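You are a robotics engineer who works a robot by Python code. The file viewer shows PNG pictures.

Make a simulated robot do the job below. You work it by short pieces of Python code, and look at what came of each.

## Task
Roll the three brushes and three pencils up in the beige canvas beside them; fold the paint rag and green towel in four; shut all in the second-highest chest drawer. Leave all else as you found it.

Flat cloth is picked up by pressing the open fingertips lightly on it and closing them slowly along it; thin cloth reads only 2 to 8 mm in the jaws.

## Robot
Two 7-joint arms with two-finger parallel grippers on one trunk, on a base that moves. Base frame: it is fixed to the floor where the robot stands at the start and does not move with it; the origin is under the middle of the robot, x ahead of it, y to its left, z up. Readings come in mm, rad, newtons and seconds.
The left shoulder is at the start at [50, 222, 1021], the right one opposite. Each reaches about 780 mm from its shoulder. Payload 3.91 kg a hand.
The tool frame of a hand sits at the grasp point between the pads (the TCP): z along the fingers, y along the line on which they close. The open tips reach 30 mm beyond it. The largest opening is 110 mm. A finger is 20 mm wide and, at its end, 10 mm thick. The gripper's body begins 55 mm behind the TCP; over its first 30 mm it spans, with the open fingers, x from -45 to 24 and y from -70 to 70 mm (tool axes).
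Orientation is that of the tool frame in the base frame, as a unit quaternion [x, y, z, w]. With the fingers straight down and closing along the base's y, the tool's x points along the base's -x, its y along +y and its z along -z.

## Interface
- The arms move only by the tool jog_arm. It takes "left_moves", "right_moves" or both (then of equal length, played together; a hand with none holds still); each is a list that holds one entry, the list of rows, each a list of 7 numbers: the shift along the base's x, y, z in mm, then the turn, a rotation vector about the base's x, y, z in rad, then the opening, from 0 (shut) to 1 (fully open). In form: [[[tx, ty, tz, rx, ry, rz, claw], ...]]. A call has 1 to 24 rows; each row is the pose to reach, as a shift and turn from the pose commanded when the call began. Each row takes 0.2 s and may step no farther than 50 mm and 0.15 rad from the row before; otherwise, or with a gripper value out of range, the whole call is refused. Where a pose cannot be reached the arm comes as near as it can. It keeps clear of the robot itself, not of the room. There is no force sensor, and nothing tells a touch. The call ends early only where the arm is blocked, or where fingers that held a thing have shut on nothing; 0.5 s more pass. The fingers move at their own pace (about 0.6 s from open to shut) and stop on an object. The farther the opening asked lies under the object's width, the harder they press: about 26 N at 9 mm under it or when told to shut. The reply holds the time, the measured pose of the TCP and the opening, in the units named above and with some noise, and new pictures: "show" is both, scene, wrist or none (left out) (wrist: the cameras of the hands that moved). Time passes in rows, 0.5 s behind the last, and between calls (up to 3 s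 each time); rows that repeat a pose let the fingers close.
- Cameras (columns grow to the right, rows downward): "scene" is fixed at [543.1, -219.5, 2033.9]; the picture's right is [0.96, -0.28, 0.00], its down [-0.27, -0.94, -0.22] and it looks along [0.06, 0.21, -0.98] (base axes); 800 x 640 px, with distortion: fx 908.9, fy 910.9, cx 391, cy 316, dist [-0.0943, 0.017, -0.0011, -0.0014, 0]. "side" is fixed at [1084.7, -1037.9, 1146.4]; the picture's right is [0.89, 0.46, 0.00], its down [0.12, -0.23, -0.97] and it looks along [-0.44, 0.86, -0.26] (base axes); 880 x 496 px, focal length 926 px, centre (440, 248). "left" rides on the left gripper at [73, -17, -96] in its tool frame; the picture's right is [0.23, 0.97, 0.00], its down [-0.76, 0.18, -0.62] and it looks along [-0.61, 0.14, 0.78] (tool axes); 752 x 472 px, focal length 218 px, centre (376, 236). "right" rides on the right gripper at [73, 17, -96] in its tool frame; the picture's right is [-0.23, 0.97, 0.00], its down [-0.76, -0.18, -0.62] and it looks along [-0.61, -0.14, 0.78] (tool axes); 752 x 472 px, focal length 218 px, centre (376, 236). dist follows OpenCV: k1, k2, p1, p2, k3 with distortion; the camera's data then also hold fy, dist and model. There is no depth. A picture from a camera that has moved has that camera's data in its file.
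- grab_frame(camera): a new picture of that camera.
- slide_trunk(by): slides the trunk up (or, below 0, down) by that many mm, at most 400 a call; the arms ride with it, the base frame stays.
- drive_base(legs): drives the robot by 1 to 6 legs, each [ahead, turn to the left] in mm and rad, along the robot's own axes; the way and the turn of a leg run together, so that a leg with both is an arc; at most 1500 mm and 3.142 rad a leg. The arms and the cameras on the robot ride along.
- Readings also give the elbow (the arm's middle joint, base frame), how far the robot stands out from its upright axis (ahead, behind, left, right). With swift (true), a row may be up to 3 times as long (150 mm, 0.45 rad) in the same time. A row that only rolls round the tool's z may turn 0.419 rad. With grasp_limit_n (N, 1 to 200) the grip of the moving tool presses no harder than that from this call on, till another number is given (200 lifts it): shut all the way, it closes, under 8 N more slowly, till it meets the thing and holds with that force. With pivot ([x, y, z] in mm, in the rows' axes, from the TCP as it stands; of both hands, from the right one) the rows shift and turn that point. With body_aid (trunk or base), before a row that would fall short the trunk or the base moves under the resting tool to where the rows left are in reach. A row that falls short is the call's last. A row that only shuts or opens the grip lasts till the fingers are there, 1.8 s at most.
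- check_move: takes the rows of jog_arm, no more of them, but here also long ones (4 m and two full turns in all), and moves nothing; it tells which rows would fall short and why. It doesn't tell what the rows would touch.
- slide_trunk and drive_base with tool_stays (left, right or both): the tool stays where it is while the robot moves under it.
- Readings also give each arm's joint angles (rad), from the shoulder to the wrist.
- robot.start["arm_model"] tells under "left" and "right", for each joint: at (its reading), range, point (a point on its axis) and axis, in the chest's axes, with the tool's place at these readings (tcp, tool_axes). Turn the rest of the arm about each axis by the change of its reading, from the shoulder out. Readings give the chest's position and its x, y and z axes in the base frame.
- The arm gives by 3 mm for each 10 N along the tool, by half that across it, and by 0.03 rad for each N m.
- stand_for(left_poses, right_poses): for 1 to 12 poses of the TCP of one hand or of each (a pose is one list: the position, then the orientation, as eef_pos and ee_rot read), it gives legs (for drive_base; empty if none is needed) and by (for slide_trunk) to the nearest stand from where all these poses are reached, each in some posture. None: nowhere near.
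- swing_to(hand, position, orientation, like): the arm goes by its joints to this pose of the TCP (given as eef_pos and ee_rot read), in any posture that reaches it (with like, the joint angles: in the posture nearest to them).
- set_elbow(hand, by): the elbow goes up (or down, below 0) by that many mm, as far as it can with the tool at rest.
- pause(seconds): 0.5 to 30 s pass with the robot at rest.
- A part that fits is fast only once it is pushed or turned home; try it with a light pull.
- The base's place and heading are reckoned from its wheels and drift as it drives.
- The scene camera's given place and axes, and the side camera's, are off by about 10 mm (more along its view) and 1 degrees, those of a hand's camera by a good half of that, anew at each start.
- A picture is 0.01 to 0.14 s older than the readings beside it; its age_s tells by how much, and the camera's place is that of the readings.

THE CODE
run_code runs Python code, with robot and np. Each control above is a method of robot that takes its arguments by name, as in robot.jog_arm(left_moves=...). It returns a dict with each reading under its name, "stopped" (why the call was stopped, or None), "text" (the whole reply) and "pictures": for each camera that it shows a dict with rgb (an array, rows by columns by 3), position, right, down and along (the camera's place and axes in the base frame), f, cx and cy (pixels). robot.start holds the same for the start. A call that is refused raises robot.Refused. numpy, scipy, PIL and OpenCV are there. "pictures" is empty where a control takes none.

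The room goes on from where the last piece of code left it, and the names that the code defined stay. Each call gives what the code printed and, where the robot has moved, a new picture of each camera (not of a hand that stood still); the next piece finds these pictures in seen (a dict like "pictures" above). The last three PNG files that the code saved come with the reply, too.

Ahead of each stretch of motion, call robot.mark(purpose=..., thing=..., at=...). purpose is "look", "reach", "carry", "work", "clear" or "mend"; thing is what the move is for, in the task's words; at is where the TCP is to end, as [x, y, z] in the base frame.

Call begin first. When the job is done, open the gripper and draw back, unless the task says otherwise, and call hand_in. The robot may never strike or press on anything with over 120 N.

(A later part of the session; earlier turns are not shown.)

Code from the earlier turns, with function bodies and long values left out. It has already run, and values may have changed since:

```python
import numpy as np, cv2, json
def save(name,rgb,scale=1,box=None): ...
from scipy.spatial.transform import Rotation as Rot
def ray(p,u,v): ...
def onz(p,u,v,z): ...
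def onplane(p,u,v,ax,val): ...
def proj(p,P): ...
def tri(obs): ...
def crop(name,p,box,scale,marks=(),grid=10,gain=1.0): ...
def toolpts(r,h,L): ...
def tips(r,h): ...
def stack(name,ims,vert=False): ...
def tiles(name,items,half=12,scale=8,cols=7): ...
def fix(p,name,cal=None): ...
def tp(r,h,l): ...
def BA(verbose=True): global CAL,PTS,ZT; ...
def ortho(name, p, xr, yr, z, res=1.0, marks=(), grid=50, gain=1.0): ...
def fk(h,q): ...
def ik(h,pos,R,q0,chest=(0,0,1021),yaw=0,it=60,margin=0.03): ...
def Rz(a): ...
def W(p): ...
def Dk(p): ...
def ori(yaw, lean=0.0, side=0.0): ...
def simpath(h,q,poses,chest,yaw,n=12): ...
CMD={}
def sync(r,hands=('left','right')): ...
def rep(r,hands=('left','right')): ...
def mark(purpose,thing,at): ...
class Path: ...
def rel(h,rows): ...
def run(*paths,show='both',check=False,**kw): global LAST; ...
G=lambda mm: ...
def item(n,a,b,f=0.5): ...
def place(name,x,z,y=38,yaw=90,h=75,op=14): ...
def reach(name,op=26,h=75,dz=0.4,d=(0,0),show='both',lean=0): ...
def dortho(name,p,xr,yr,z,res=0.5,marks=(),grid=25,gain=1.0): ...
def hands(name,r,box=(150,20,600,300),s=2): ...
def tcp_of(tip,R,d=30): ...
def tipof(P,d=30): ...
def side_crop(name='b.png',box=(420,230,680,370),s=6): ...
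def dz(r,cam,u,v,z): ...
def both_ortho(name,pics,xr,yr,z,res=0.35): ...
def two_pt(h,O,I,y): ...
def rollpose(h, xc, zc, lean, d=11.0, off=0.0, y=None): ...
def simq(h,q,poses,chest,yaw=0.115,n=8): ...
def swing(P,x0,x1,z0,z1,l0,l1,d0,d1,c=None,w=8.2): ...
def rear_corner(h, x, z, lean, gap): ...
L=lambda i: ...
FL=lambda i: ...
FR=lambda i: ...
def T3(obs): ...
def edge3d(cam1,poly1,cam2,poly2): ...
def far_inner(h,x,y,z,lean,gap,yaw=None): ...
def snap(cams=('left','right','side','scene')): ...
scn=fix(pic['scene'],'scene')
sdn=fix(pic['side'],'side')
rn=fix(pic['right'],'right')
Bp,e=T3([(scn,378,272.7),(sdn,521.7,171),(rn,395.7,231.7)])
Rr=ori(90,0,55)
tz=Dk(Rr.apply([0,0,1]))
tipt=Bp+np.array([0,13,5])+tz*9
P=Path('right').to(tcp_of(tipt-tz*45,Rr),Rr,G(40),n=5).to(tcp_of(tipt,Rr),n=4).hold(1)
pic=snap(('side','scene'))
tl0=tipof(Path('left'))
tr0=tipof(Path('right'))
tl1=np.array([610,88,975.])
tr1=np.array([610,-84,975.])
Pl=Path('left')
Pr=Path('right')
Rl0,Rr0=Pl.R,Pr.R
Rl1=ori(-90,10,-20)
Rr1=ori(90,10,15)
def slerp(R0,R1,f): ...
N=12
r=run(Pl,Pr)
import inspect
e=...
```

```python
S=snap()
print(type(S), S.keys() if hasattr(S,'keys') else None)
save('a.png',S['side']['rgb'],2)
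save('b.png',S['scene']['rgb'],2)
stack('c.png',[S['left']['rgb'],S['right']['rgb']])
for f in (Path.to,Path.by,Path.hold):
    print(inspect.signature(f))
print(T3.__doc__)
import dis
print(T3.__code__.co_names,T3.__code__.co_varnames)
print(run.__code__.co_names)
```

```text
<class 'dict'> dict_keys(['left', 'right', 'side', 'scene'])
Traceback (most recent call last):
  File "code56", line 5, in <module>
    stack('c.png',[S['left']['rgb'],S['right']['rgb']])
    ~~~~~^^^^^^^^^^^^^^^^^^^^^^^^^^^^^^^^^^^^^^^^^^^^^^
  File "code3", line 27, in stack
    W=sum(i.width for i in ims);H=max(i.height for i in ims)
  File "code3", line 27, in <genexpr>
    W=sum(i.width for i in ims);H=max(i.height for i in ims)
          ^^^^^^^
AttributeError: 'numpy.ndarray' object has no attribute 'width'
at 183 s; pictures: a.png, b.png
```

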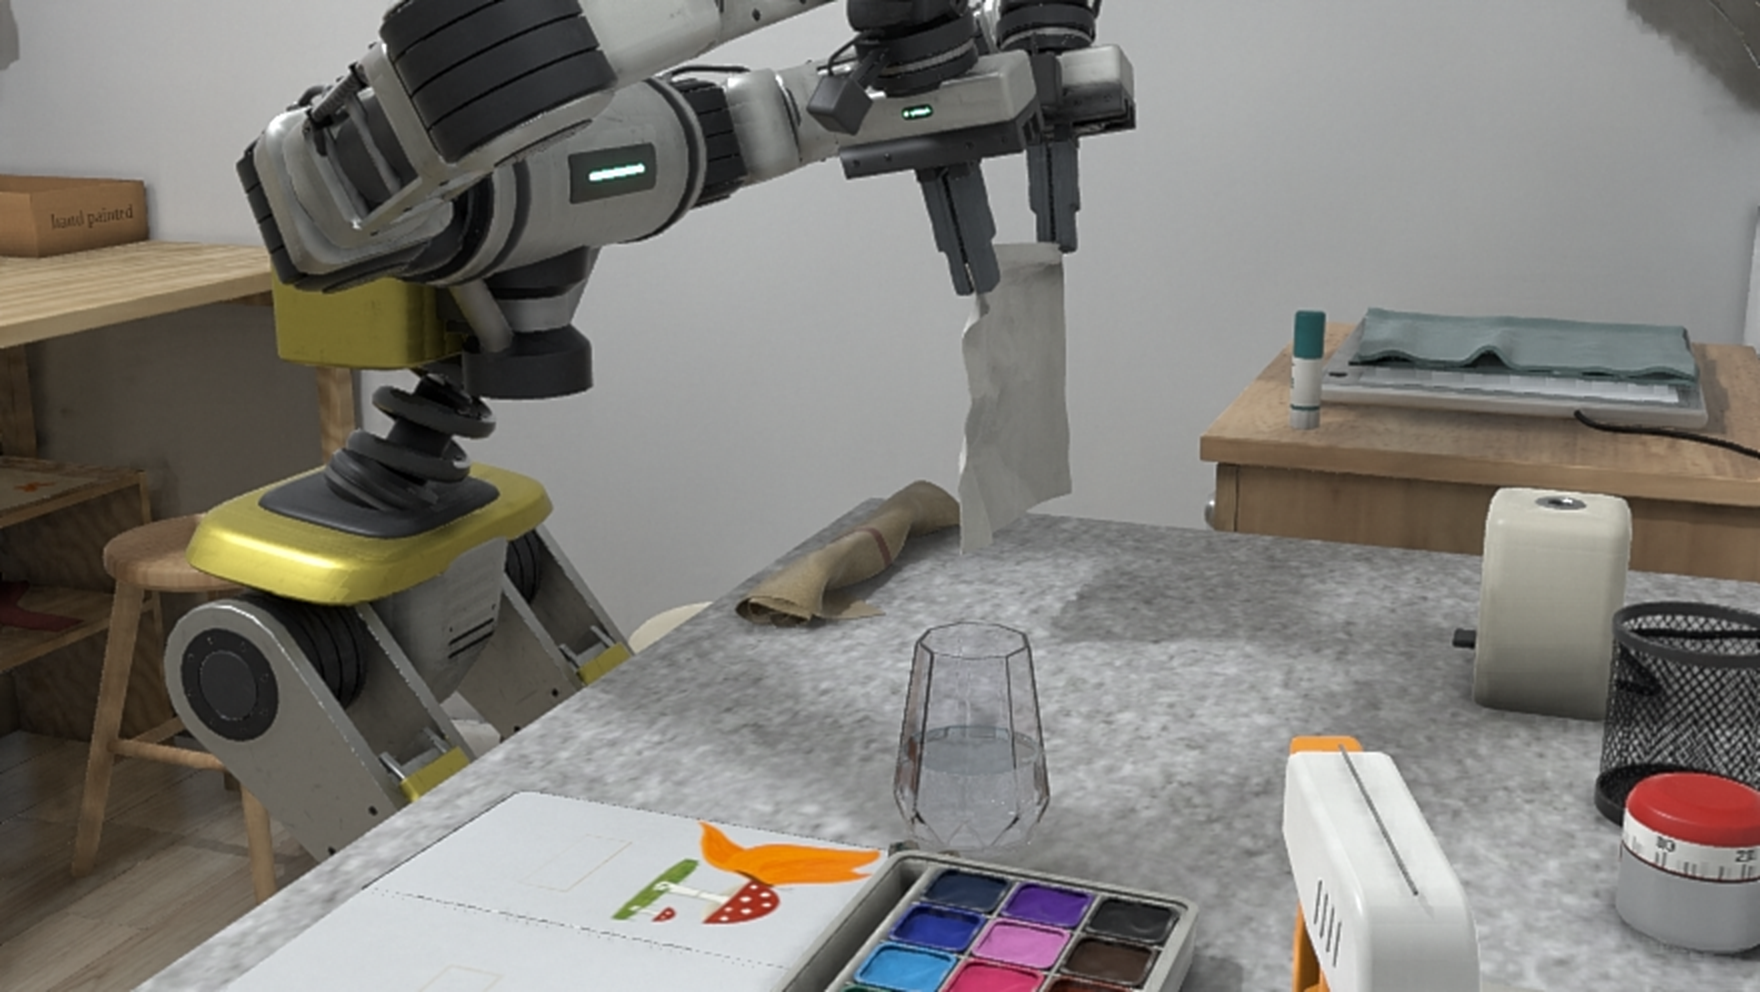

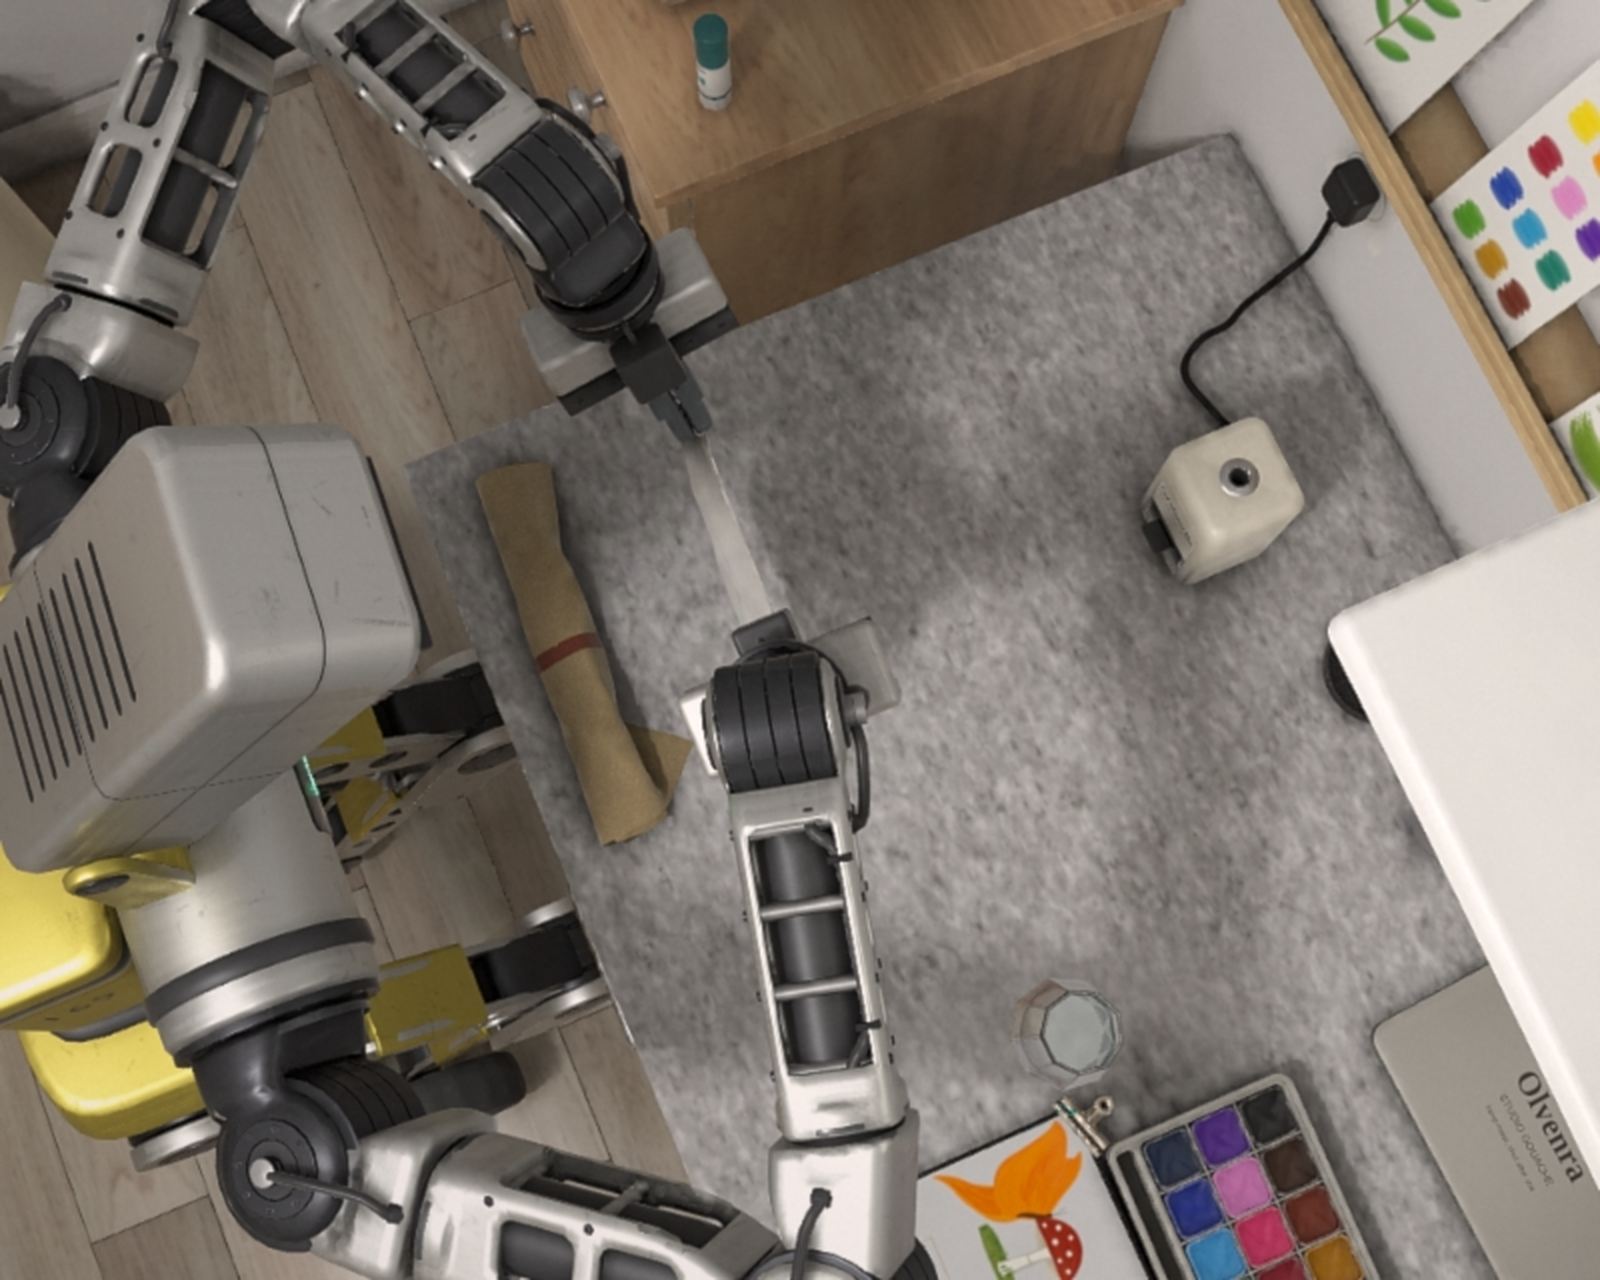

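```python
from PIL import Image
stack('c.png',[Image.fromarray(S['left']['rgb']),Image.fromarray(S['right']['rgb'])])
crop('a.png',S['side'],(450,100,570,300),5)
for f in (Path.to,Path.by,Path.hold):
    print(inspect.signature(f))
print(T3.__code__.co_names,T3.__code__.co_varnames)
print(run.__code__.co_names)
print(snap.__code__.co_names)
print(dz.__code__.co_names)
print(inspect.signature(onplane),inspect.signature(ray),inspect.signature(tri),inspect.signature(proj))
```

```text
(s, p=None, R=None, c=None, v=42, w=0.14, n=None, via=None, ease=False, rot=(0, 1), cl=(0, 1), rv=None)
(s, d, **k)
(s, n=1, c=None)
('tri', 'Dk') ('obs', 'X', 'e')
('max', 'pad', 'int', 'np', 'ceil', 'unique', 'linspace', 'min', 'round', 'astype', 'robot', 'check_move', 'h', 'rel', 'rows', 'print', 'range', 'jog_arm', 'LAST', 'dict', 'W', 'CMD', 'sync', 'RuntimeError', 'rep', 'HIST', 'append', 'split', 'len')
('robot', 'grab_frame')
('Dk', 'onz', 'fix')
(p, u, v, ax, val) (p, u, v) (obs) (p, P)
at 183 s; pictures: c.png, a.png
```

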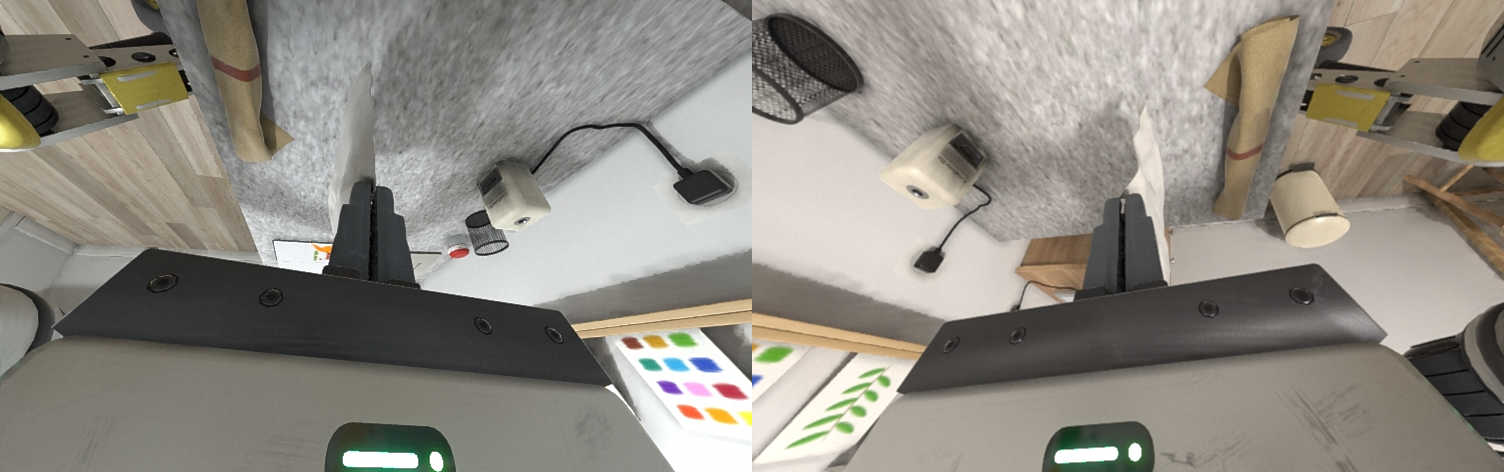

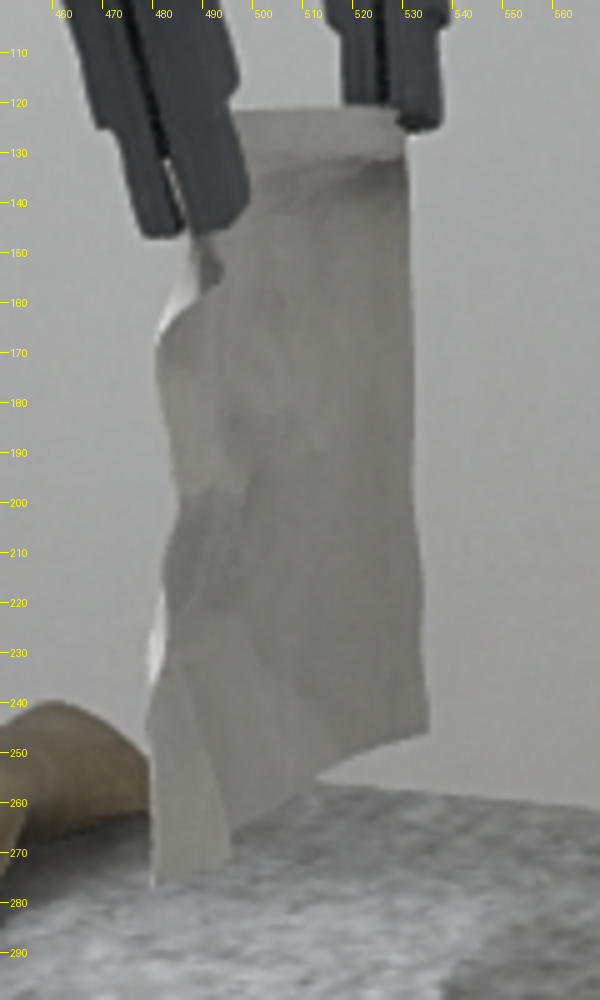

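```python
F={k:fix(S[k],k) for k in S}
print(T3([(F['side'],535.5,246),(F['left'],371,62)]))
print(T3([(F['side'],480,277),(F['right'],392,106)]))
print(T3([(F['side'],530,125),(F['left'],371,183)]))
stack('c.png',[crop('x.png',S['left'],(300,40,440,300),4),crop('y.png',S['right'],(320,80,460,340),4)]) if False else None
crop('a.png',S['left'],(300,40,440,300),4);crop('b.png',S['right'],(320,80,460,340),4)
crop('c.png',S['scene'],(320,190,420,330),7)
for h in ('left','right'): print(h,tipof(Path(h)))
```

```text
(array([621.9,  92.1, 804.3]), [0.6, 0.6])
(array([602.2, -74. , 805.1]), [6.6, 6.6])
(array([608.4,  98.9, 974.5]), [0.4, 0.4])
left [610.  88. 975.]
right [610. -84. 975.]
at 183 s; pictures: a.png, b.png, c.png
```

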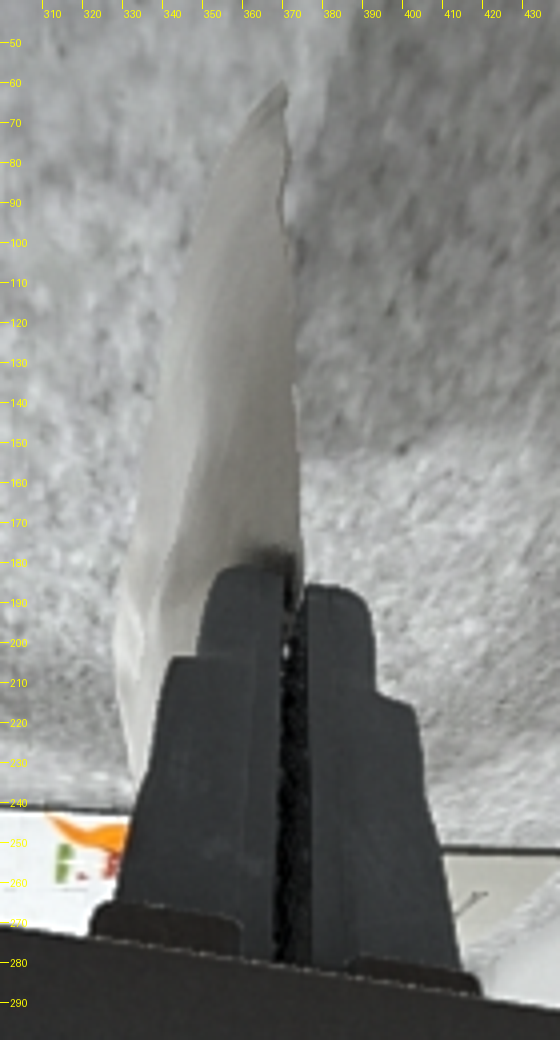

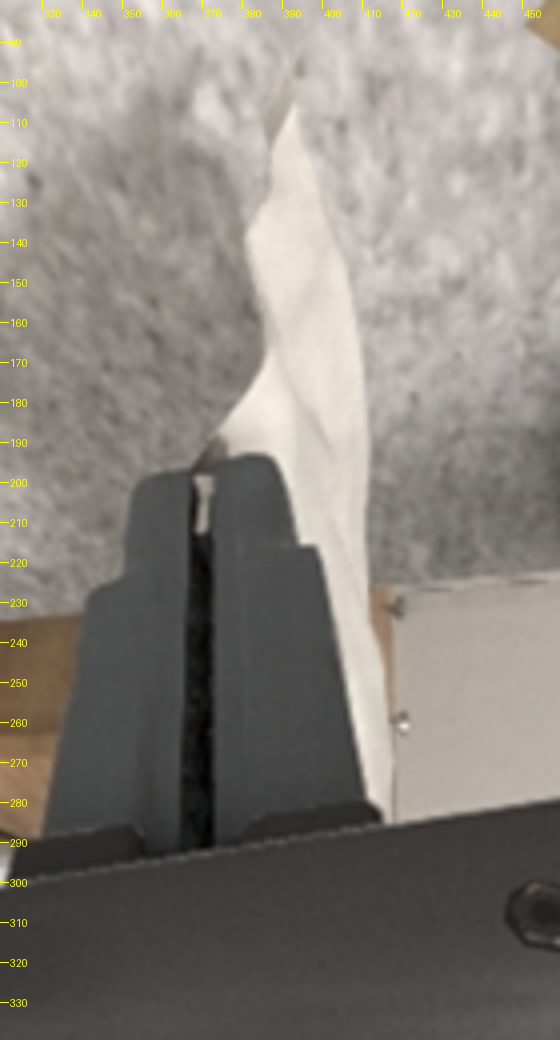

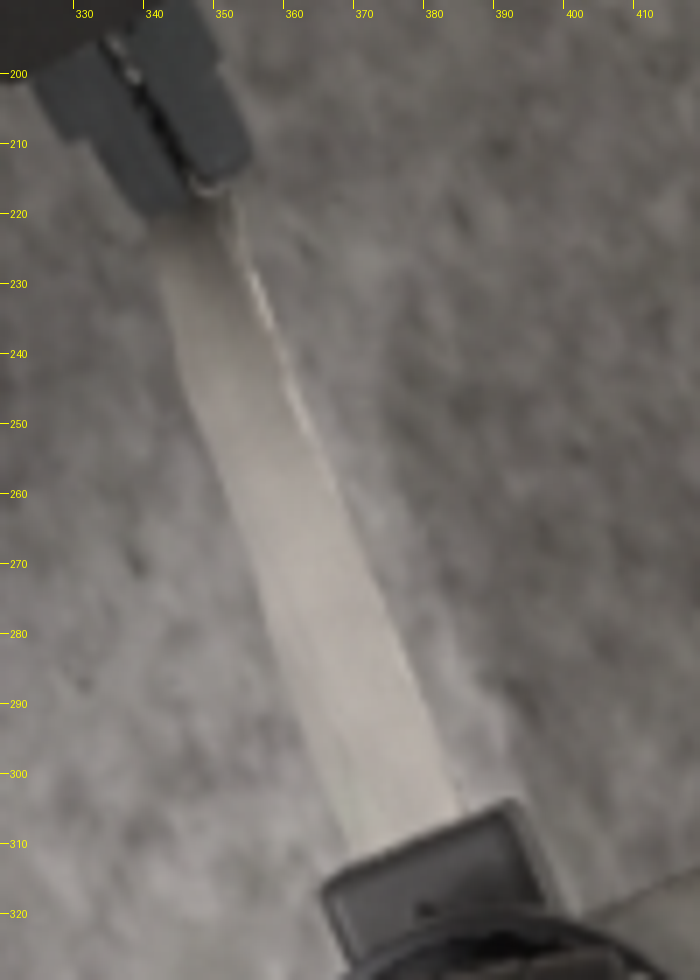

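```python
def avg(cam,n=6):
    ps=[snap((cam,))[cam] for _ in range(n)]
    p=dict(ps[-1]); p['rgb']=np.clip(np.mean([q['rgb'].astype(float) for q in ps],0),0,255).astype(np.uint8)
    return p
A={c:avg(c,4) for c in ('side','scene')}
def enh(name,p,box,s,lo=None,hi=None):
    a=p['rgb'][box[1]:box[3],box[0]:box[2]].astype(float)
    lo=np.percentile(a,2) if lo is None else lo; hi=np.percentile(a,99.5) if hi is None else hi
    b=np.clip((p['rgb'].astype(float)-lo)/(hi-lo),0,1)*255
    q=dict(p);q['rgb']=b.astype(np.uint8); return crop(name,q,box,s)
enh('a.png',A['side'],(465,105,550,190),11,70,180)
enh('b.png',A['scene'],(320,190,420,330),7,70,210)
print(T3([(F['side'],480,277),(F['right'],392,94)]))
```

```text
(array([602.5, -85.2, 807.2]), [3.2, 3.2])
at 183 s; pictures: a.png, b.png
```

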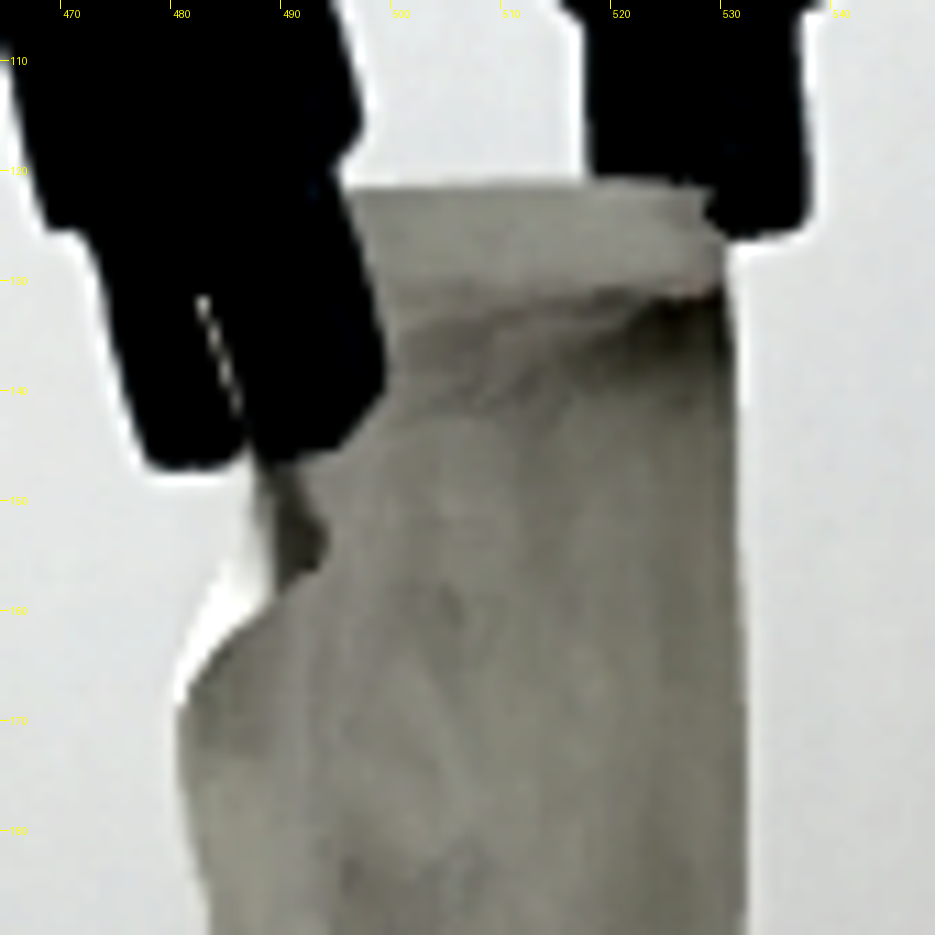

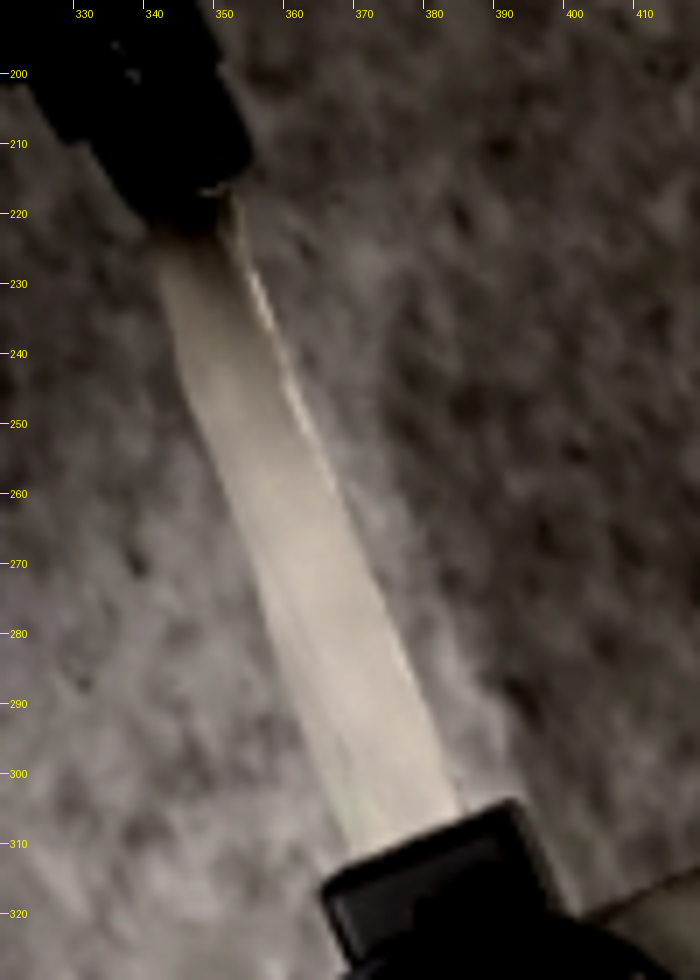

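```python
RS={'left':lambda l:ori(-90,l,-20),'right':lambda l:ori(90,l,15)}
YR={'left':88.,'right':-84.}
def ragpaths(pts):
    out=[]
    for h in ('left','right'):
        P=Path(h)
        for (x,dy,z,l) in pts:
            R=RS[h](l); P.to(tcp_of(np.array([x,YR[h]+dy,z]),R),R,0,n=1)
        out.append(P)
    return out
pts=[(625,8,973,10),(655,24,967,10),(688,42,958,10),(716,55,947,10),(730,60,936,10),(730,60,927,10),(720,60,918,10),(704,60,908,10),(686,60,896,9),(668,60,882,8),(650,60,867,7),(632,60,852,6),(614,60,838,5),(598,60,829,4),(590,60,826,3)]
mark('work','paint rag',W(np.array([590,62,856])))
r=run(*ragpaths(pts))
S=snap(('side',)); crop('a.png',S['side'],(440,180,640,340),5)
dortho('b.png',fix(r['pictures']['scene'],'scene'),(520,780),(-80,220),750,res=0.35)
```

```text
left desk [589.4 157.8 854. ] err [ 1.  -0.3 -0.2] rot err 0.004 gap 2.2 q [1.57, 1.09, -1.56, 2.14, 1.7, -1.25, -0.52]
right desk [588.4 -31.  855.1] err [-0.1  0.8  0.2] rot err 0.004 gap 2.2 q [1.68, 0.51, -1.66, 1.99, 1.62, -1.24, -0.08]
t 185.9 stopped None chest [212.9, 12.2, 1029.4]
at 186 s; pictures: scene, right, left, side, a.png, b.png
```

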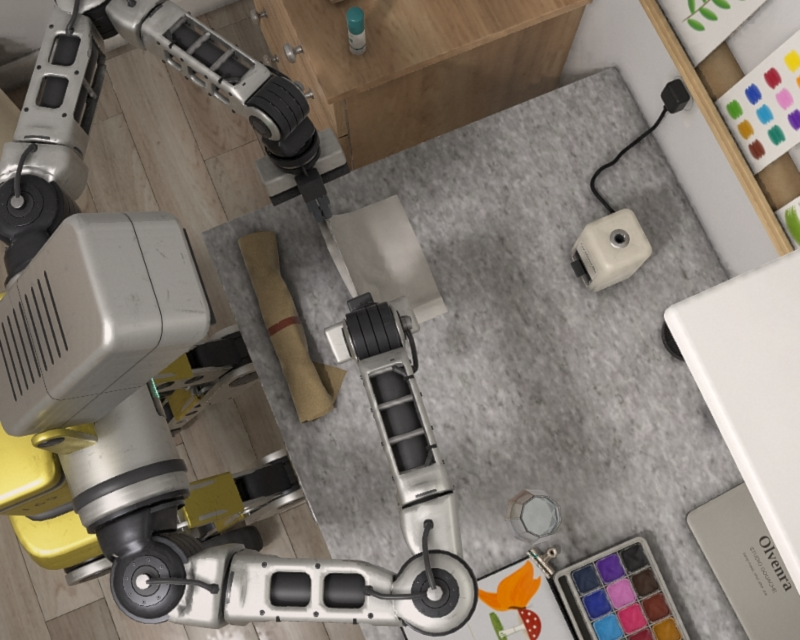

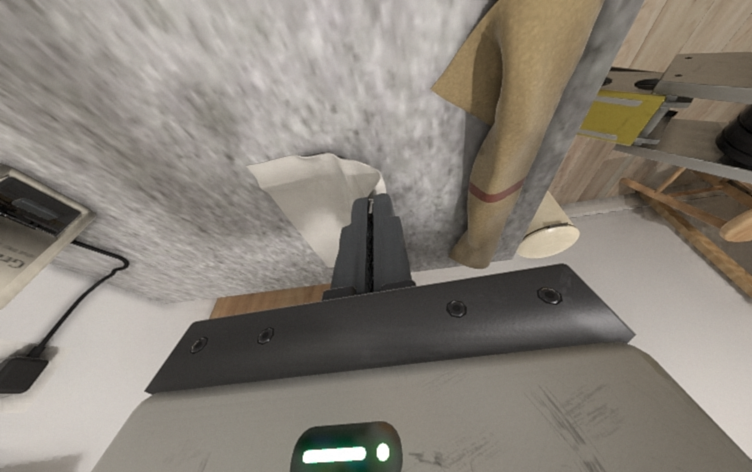

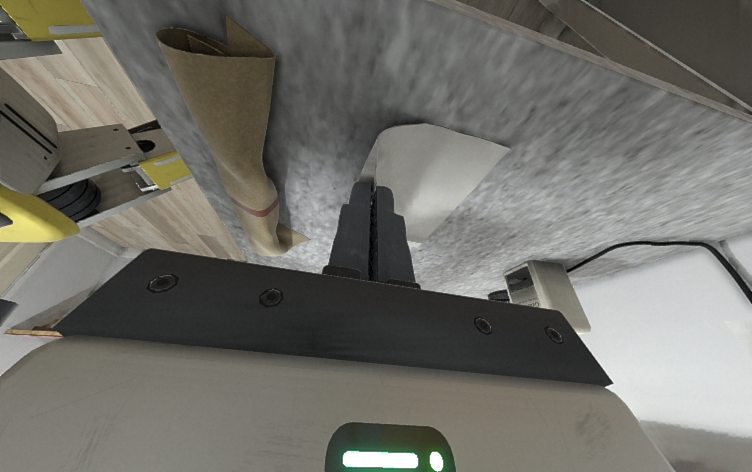

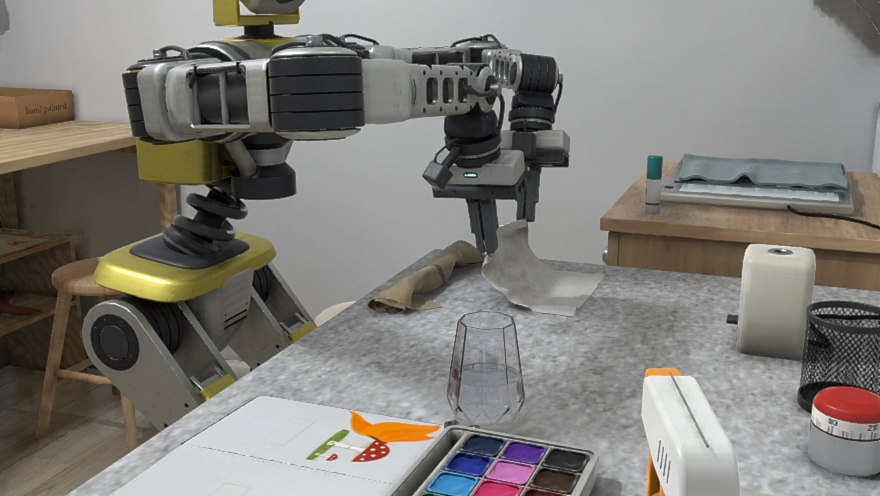

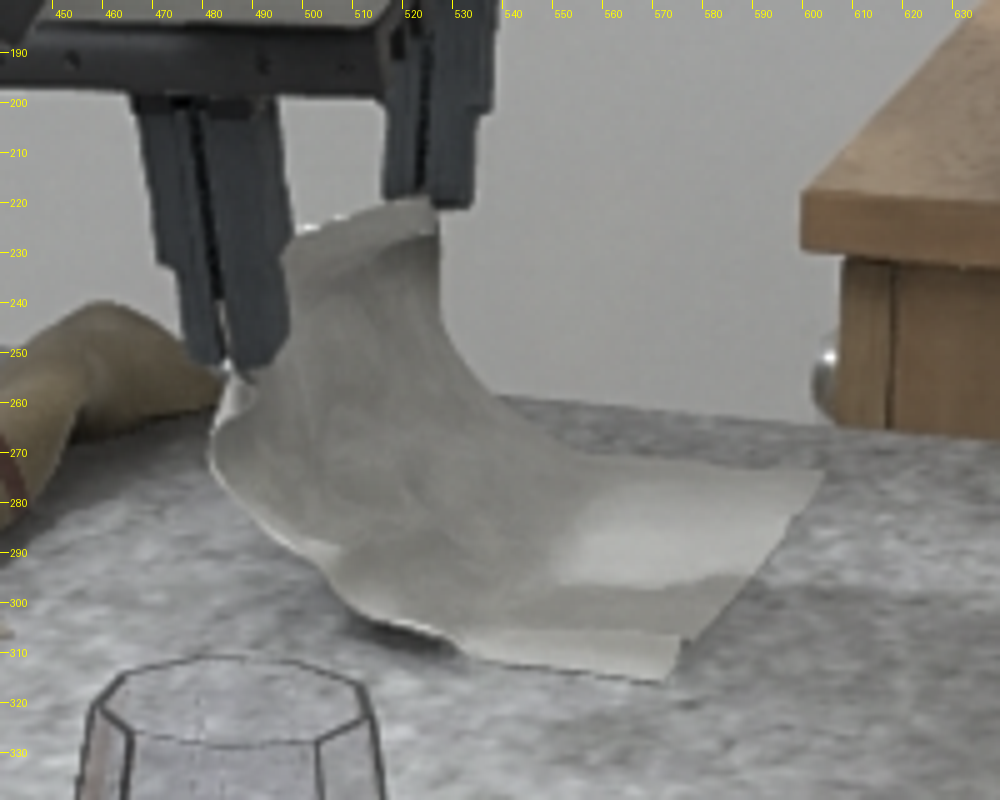

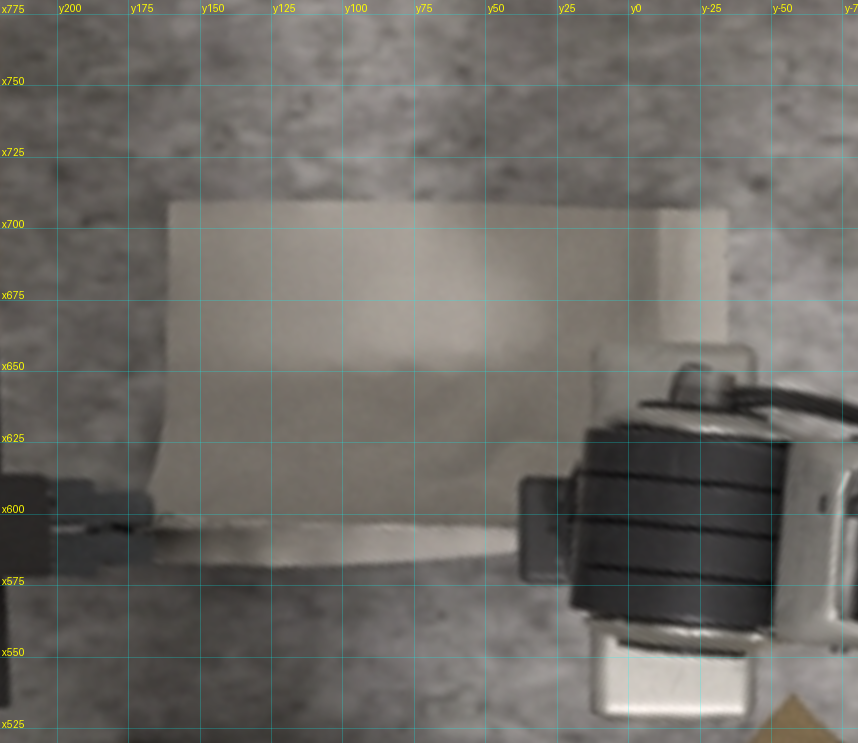

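```python
pts=[(598,61,826,4),(616,61,823,7),(638,61,816,11),(660,61,805,15),(680,61,792,19),(694,61,779,22),(696,61,769,24),(692,61,761,24),(690,61,758,24)]
mark('work','paint rag',W(np.array([678,62,785])))
r=run(*ragpaths(pts))
S=snap(('side',)); crop('a.png',S['side'],(480,220,640,340),6)
hands('b.png',r)
```

```text
left desk [677.9 158.  785. ] err [ 0.2 -0.4  1.2] rot err 0.004 gap 2.2 q [1.4, 1.01, -1.65, 2.01, 1.15, -0.91, -0.38]
right desk [678.3 -29.1 785.3] err [0.4 1.1 0.8] rot err 0.003 gap 2.2 q [1.56, 0.44, -1.82, 1.85, 1.06, -1.05, 0.07]
t 188.0 stopped None chest [212.7, 12.2, 1029.9]
at 188 s; pictures: scene, right, left, side, a.png, b.png
```

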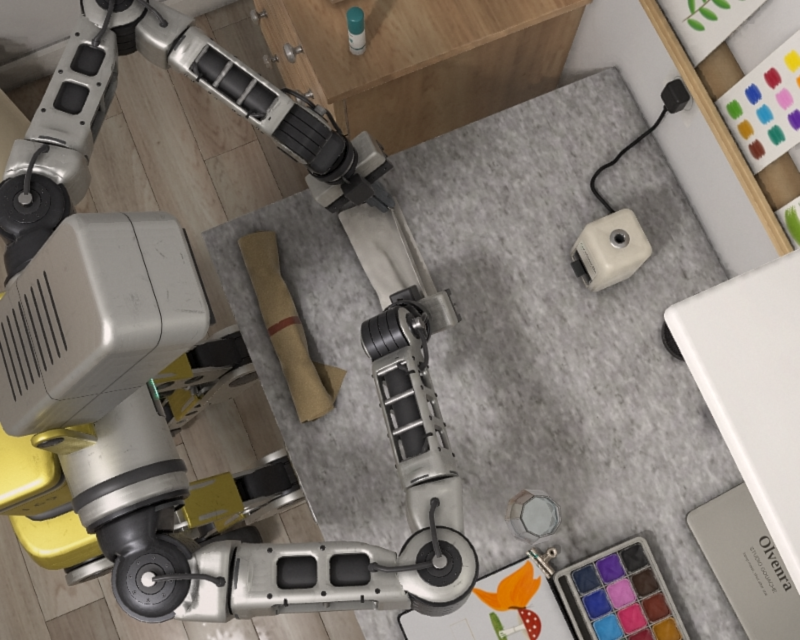

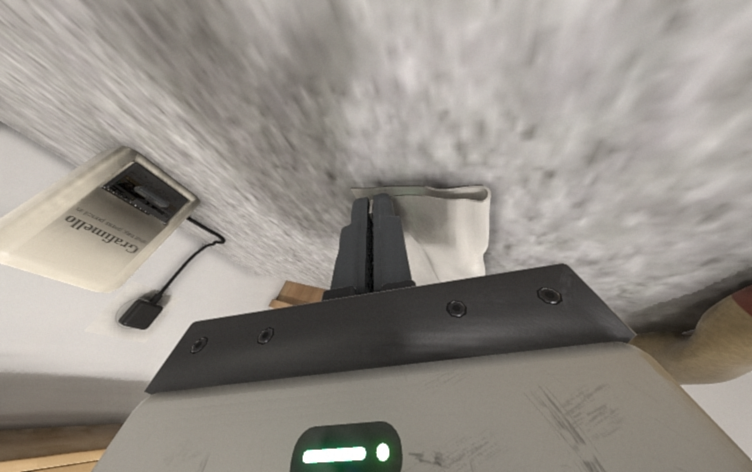

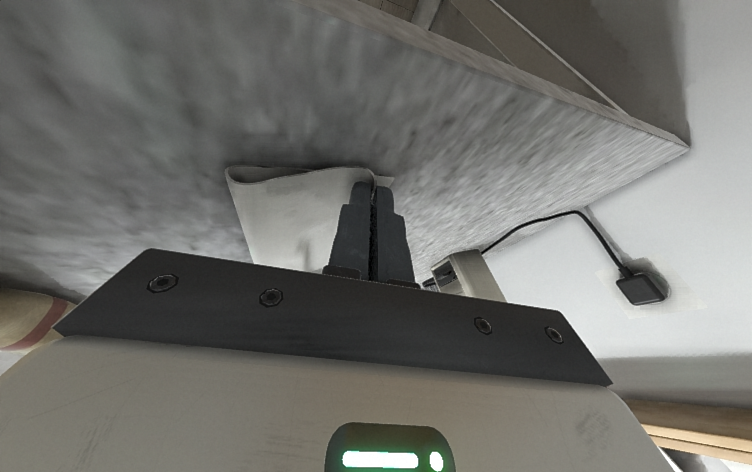

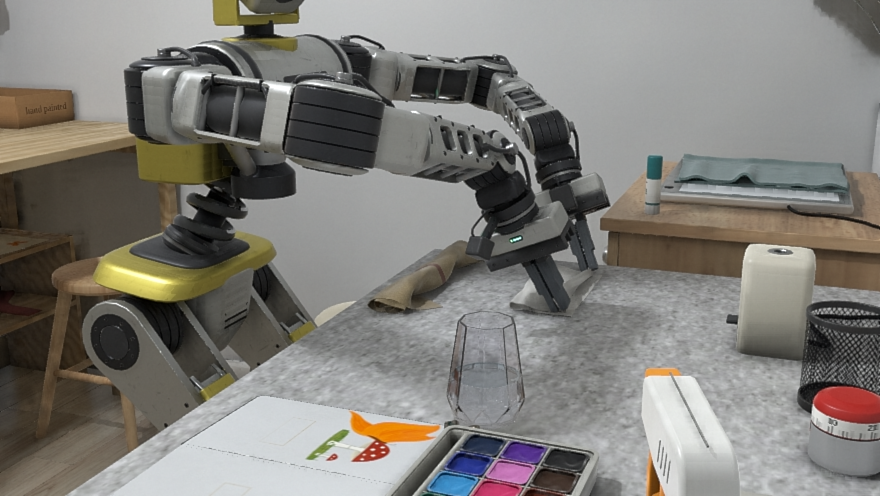

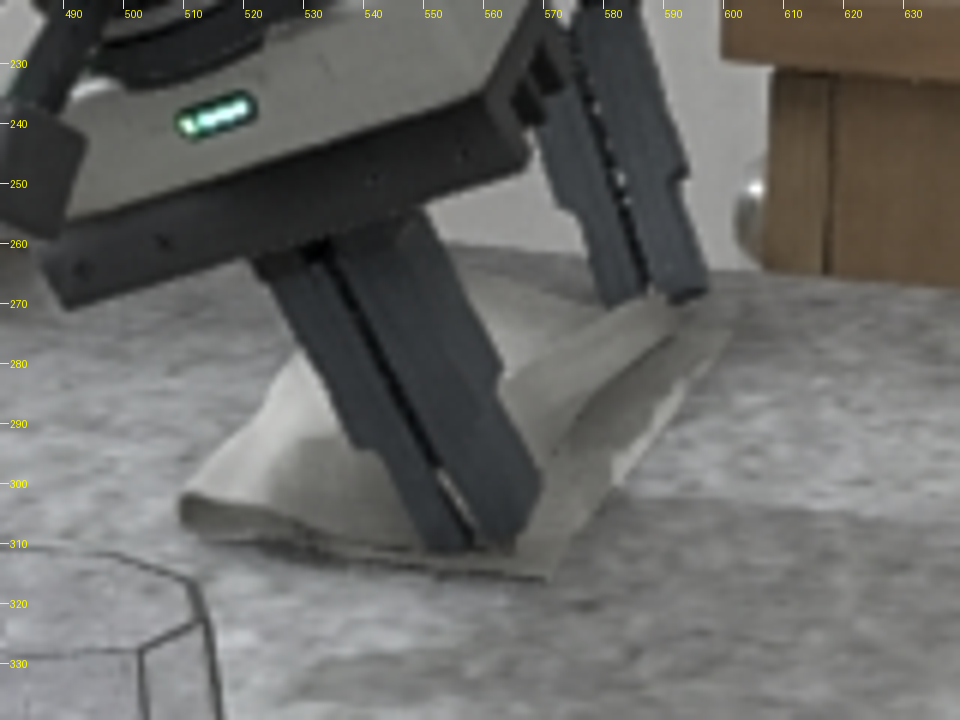

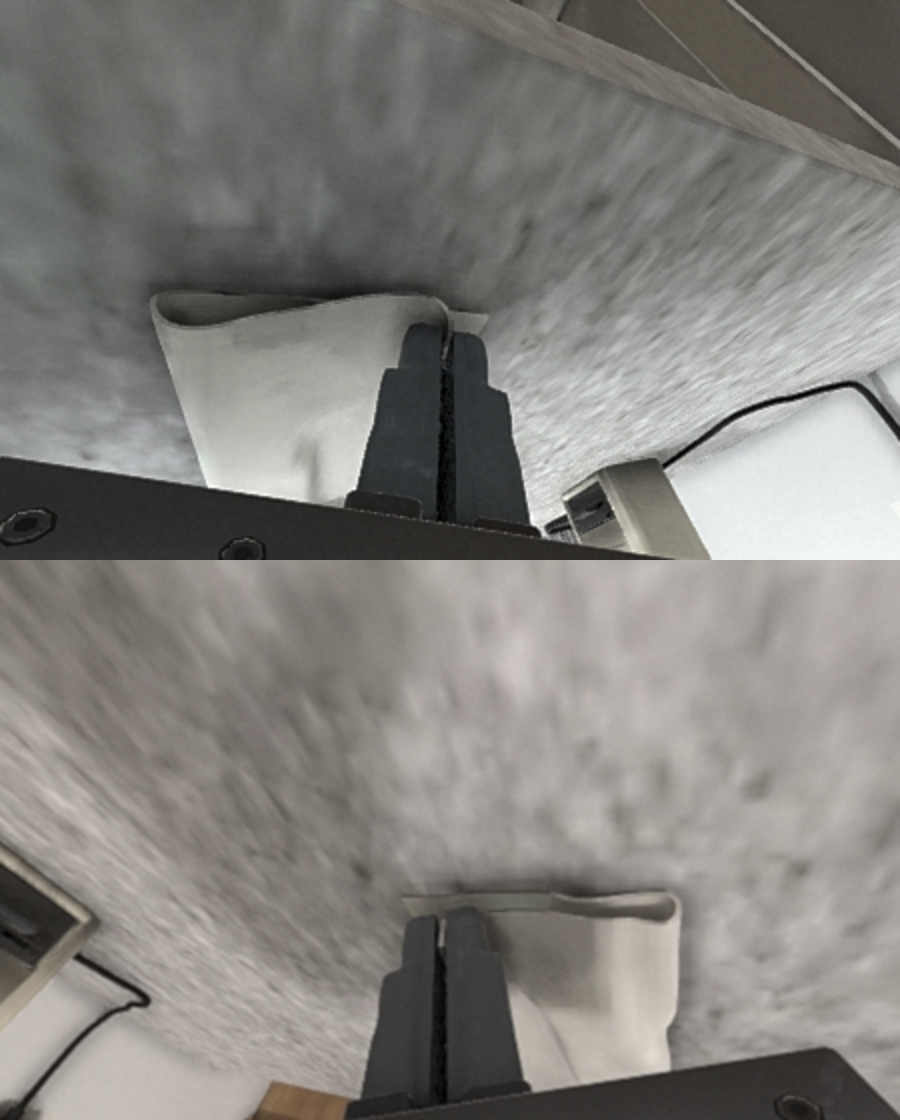

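```python
PL,PR=Path('left'),Path('right')
for h,P in (('left',PL),('right',PR)):
    for (x,dy,z,l,g) in [(694,61,760,24,10),(700,61,762,22,22),(704,61,770,18,28),(706,61,790,14,30)]:
        R=RS[h](l); P.to(tcp_of(np.array([x,YR[h]+dy,z]),R),R,G(g),n=1)
PR.to(np.array([668,-15,880]),ori(0),G(34),n=11,ease=False)
PL.to(np.array([640,250,930]),ori(-90,0,-15),G(30),n=7).hold(4)
mark('clear','paint rag',W(np.array([668,-15,880])))
run(PL,PR,check=True)
```

```text
check 16 rows: every row is in reach
at 188 s; pictures: scene, side
```

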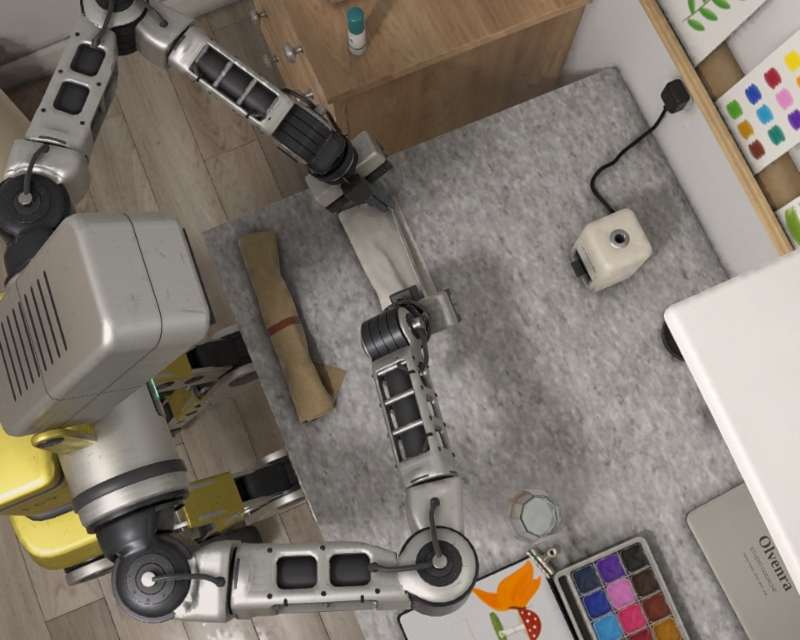

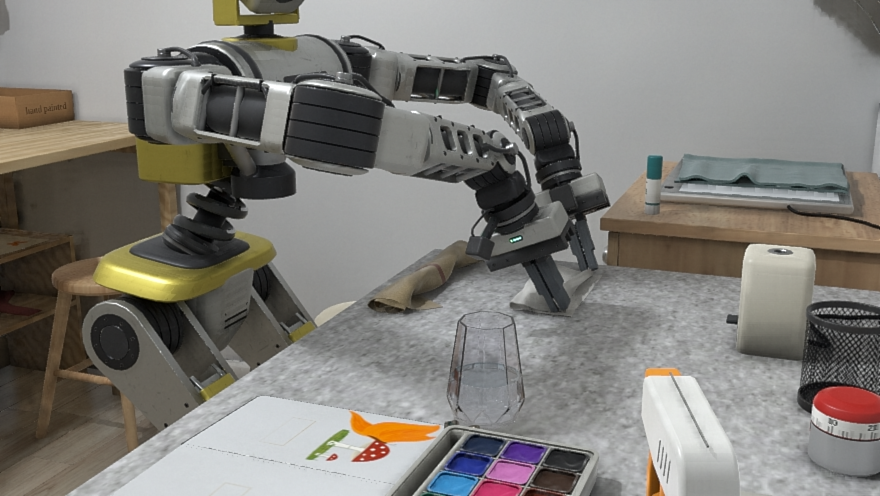

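```python
r=run(PL,PR)
S=snap(('side',)); crop('a.png',S['side'],(480,220,640,340),6)
both_ortho('b.png',r['pictures'],(590,740),(-70,190),752,res=0.3)
```

```text
left desk [639.8 249.9 930.3] err [-0.2 -0.1  0.3] rot err 0.004 gap 28.4 q [1.73, 1.11, -1.49, 1.8, 1.88, -1.6, -0.84]
right desk [668.  -14.7 880.3] err [-0.   0.3  0.3] rot err 0.005 gap 33.5 q [1.74, 0.22, -1.66, 1.46, 1.74, -1.53, 1.23]
t 191.6 stopped None chest [213.0, 12.2, 1029.8]
at 192 s; pictures: scene, right, left, side, a.png, b.png
```

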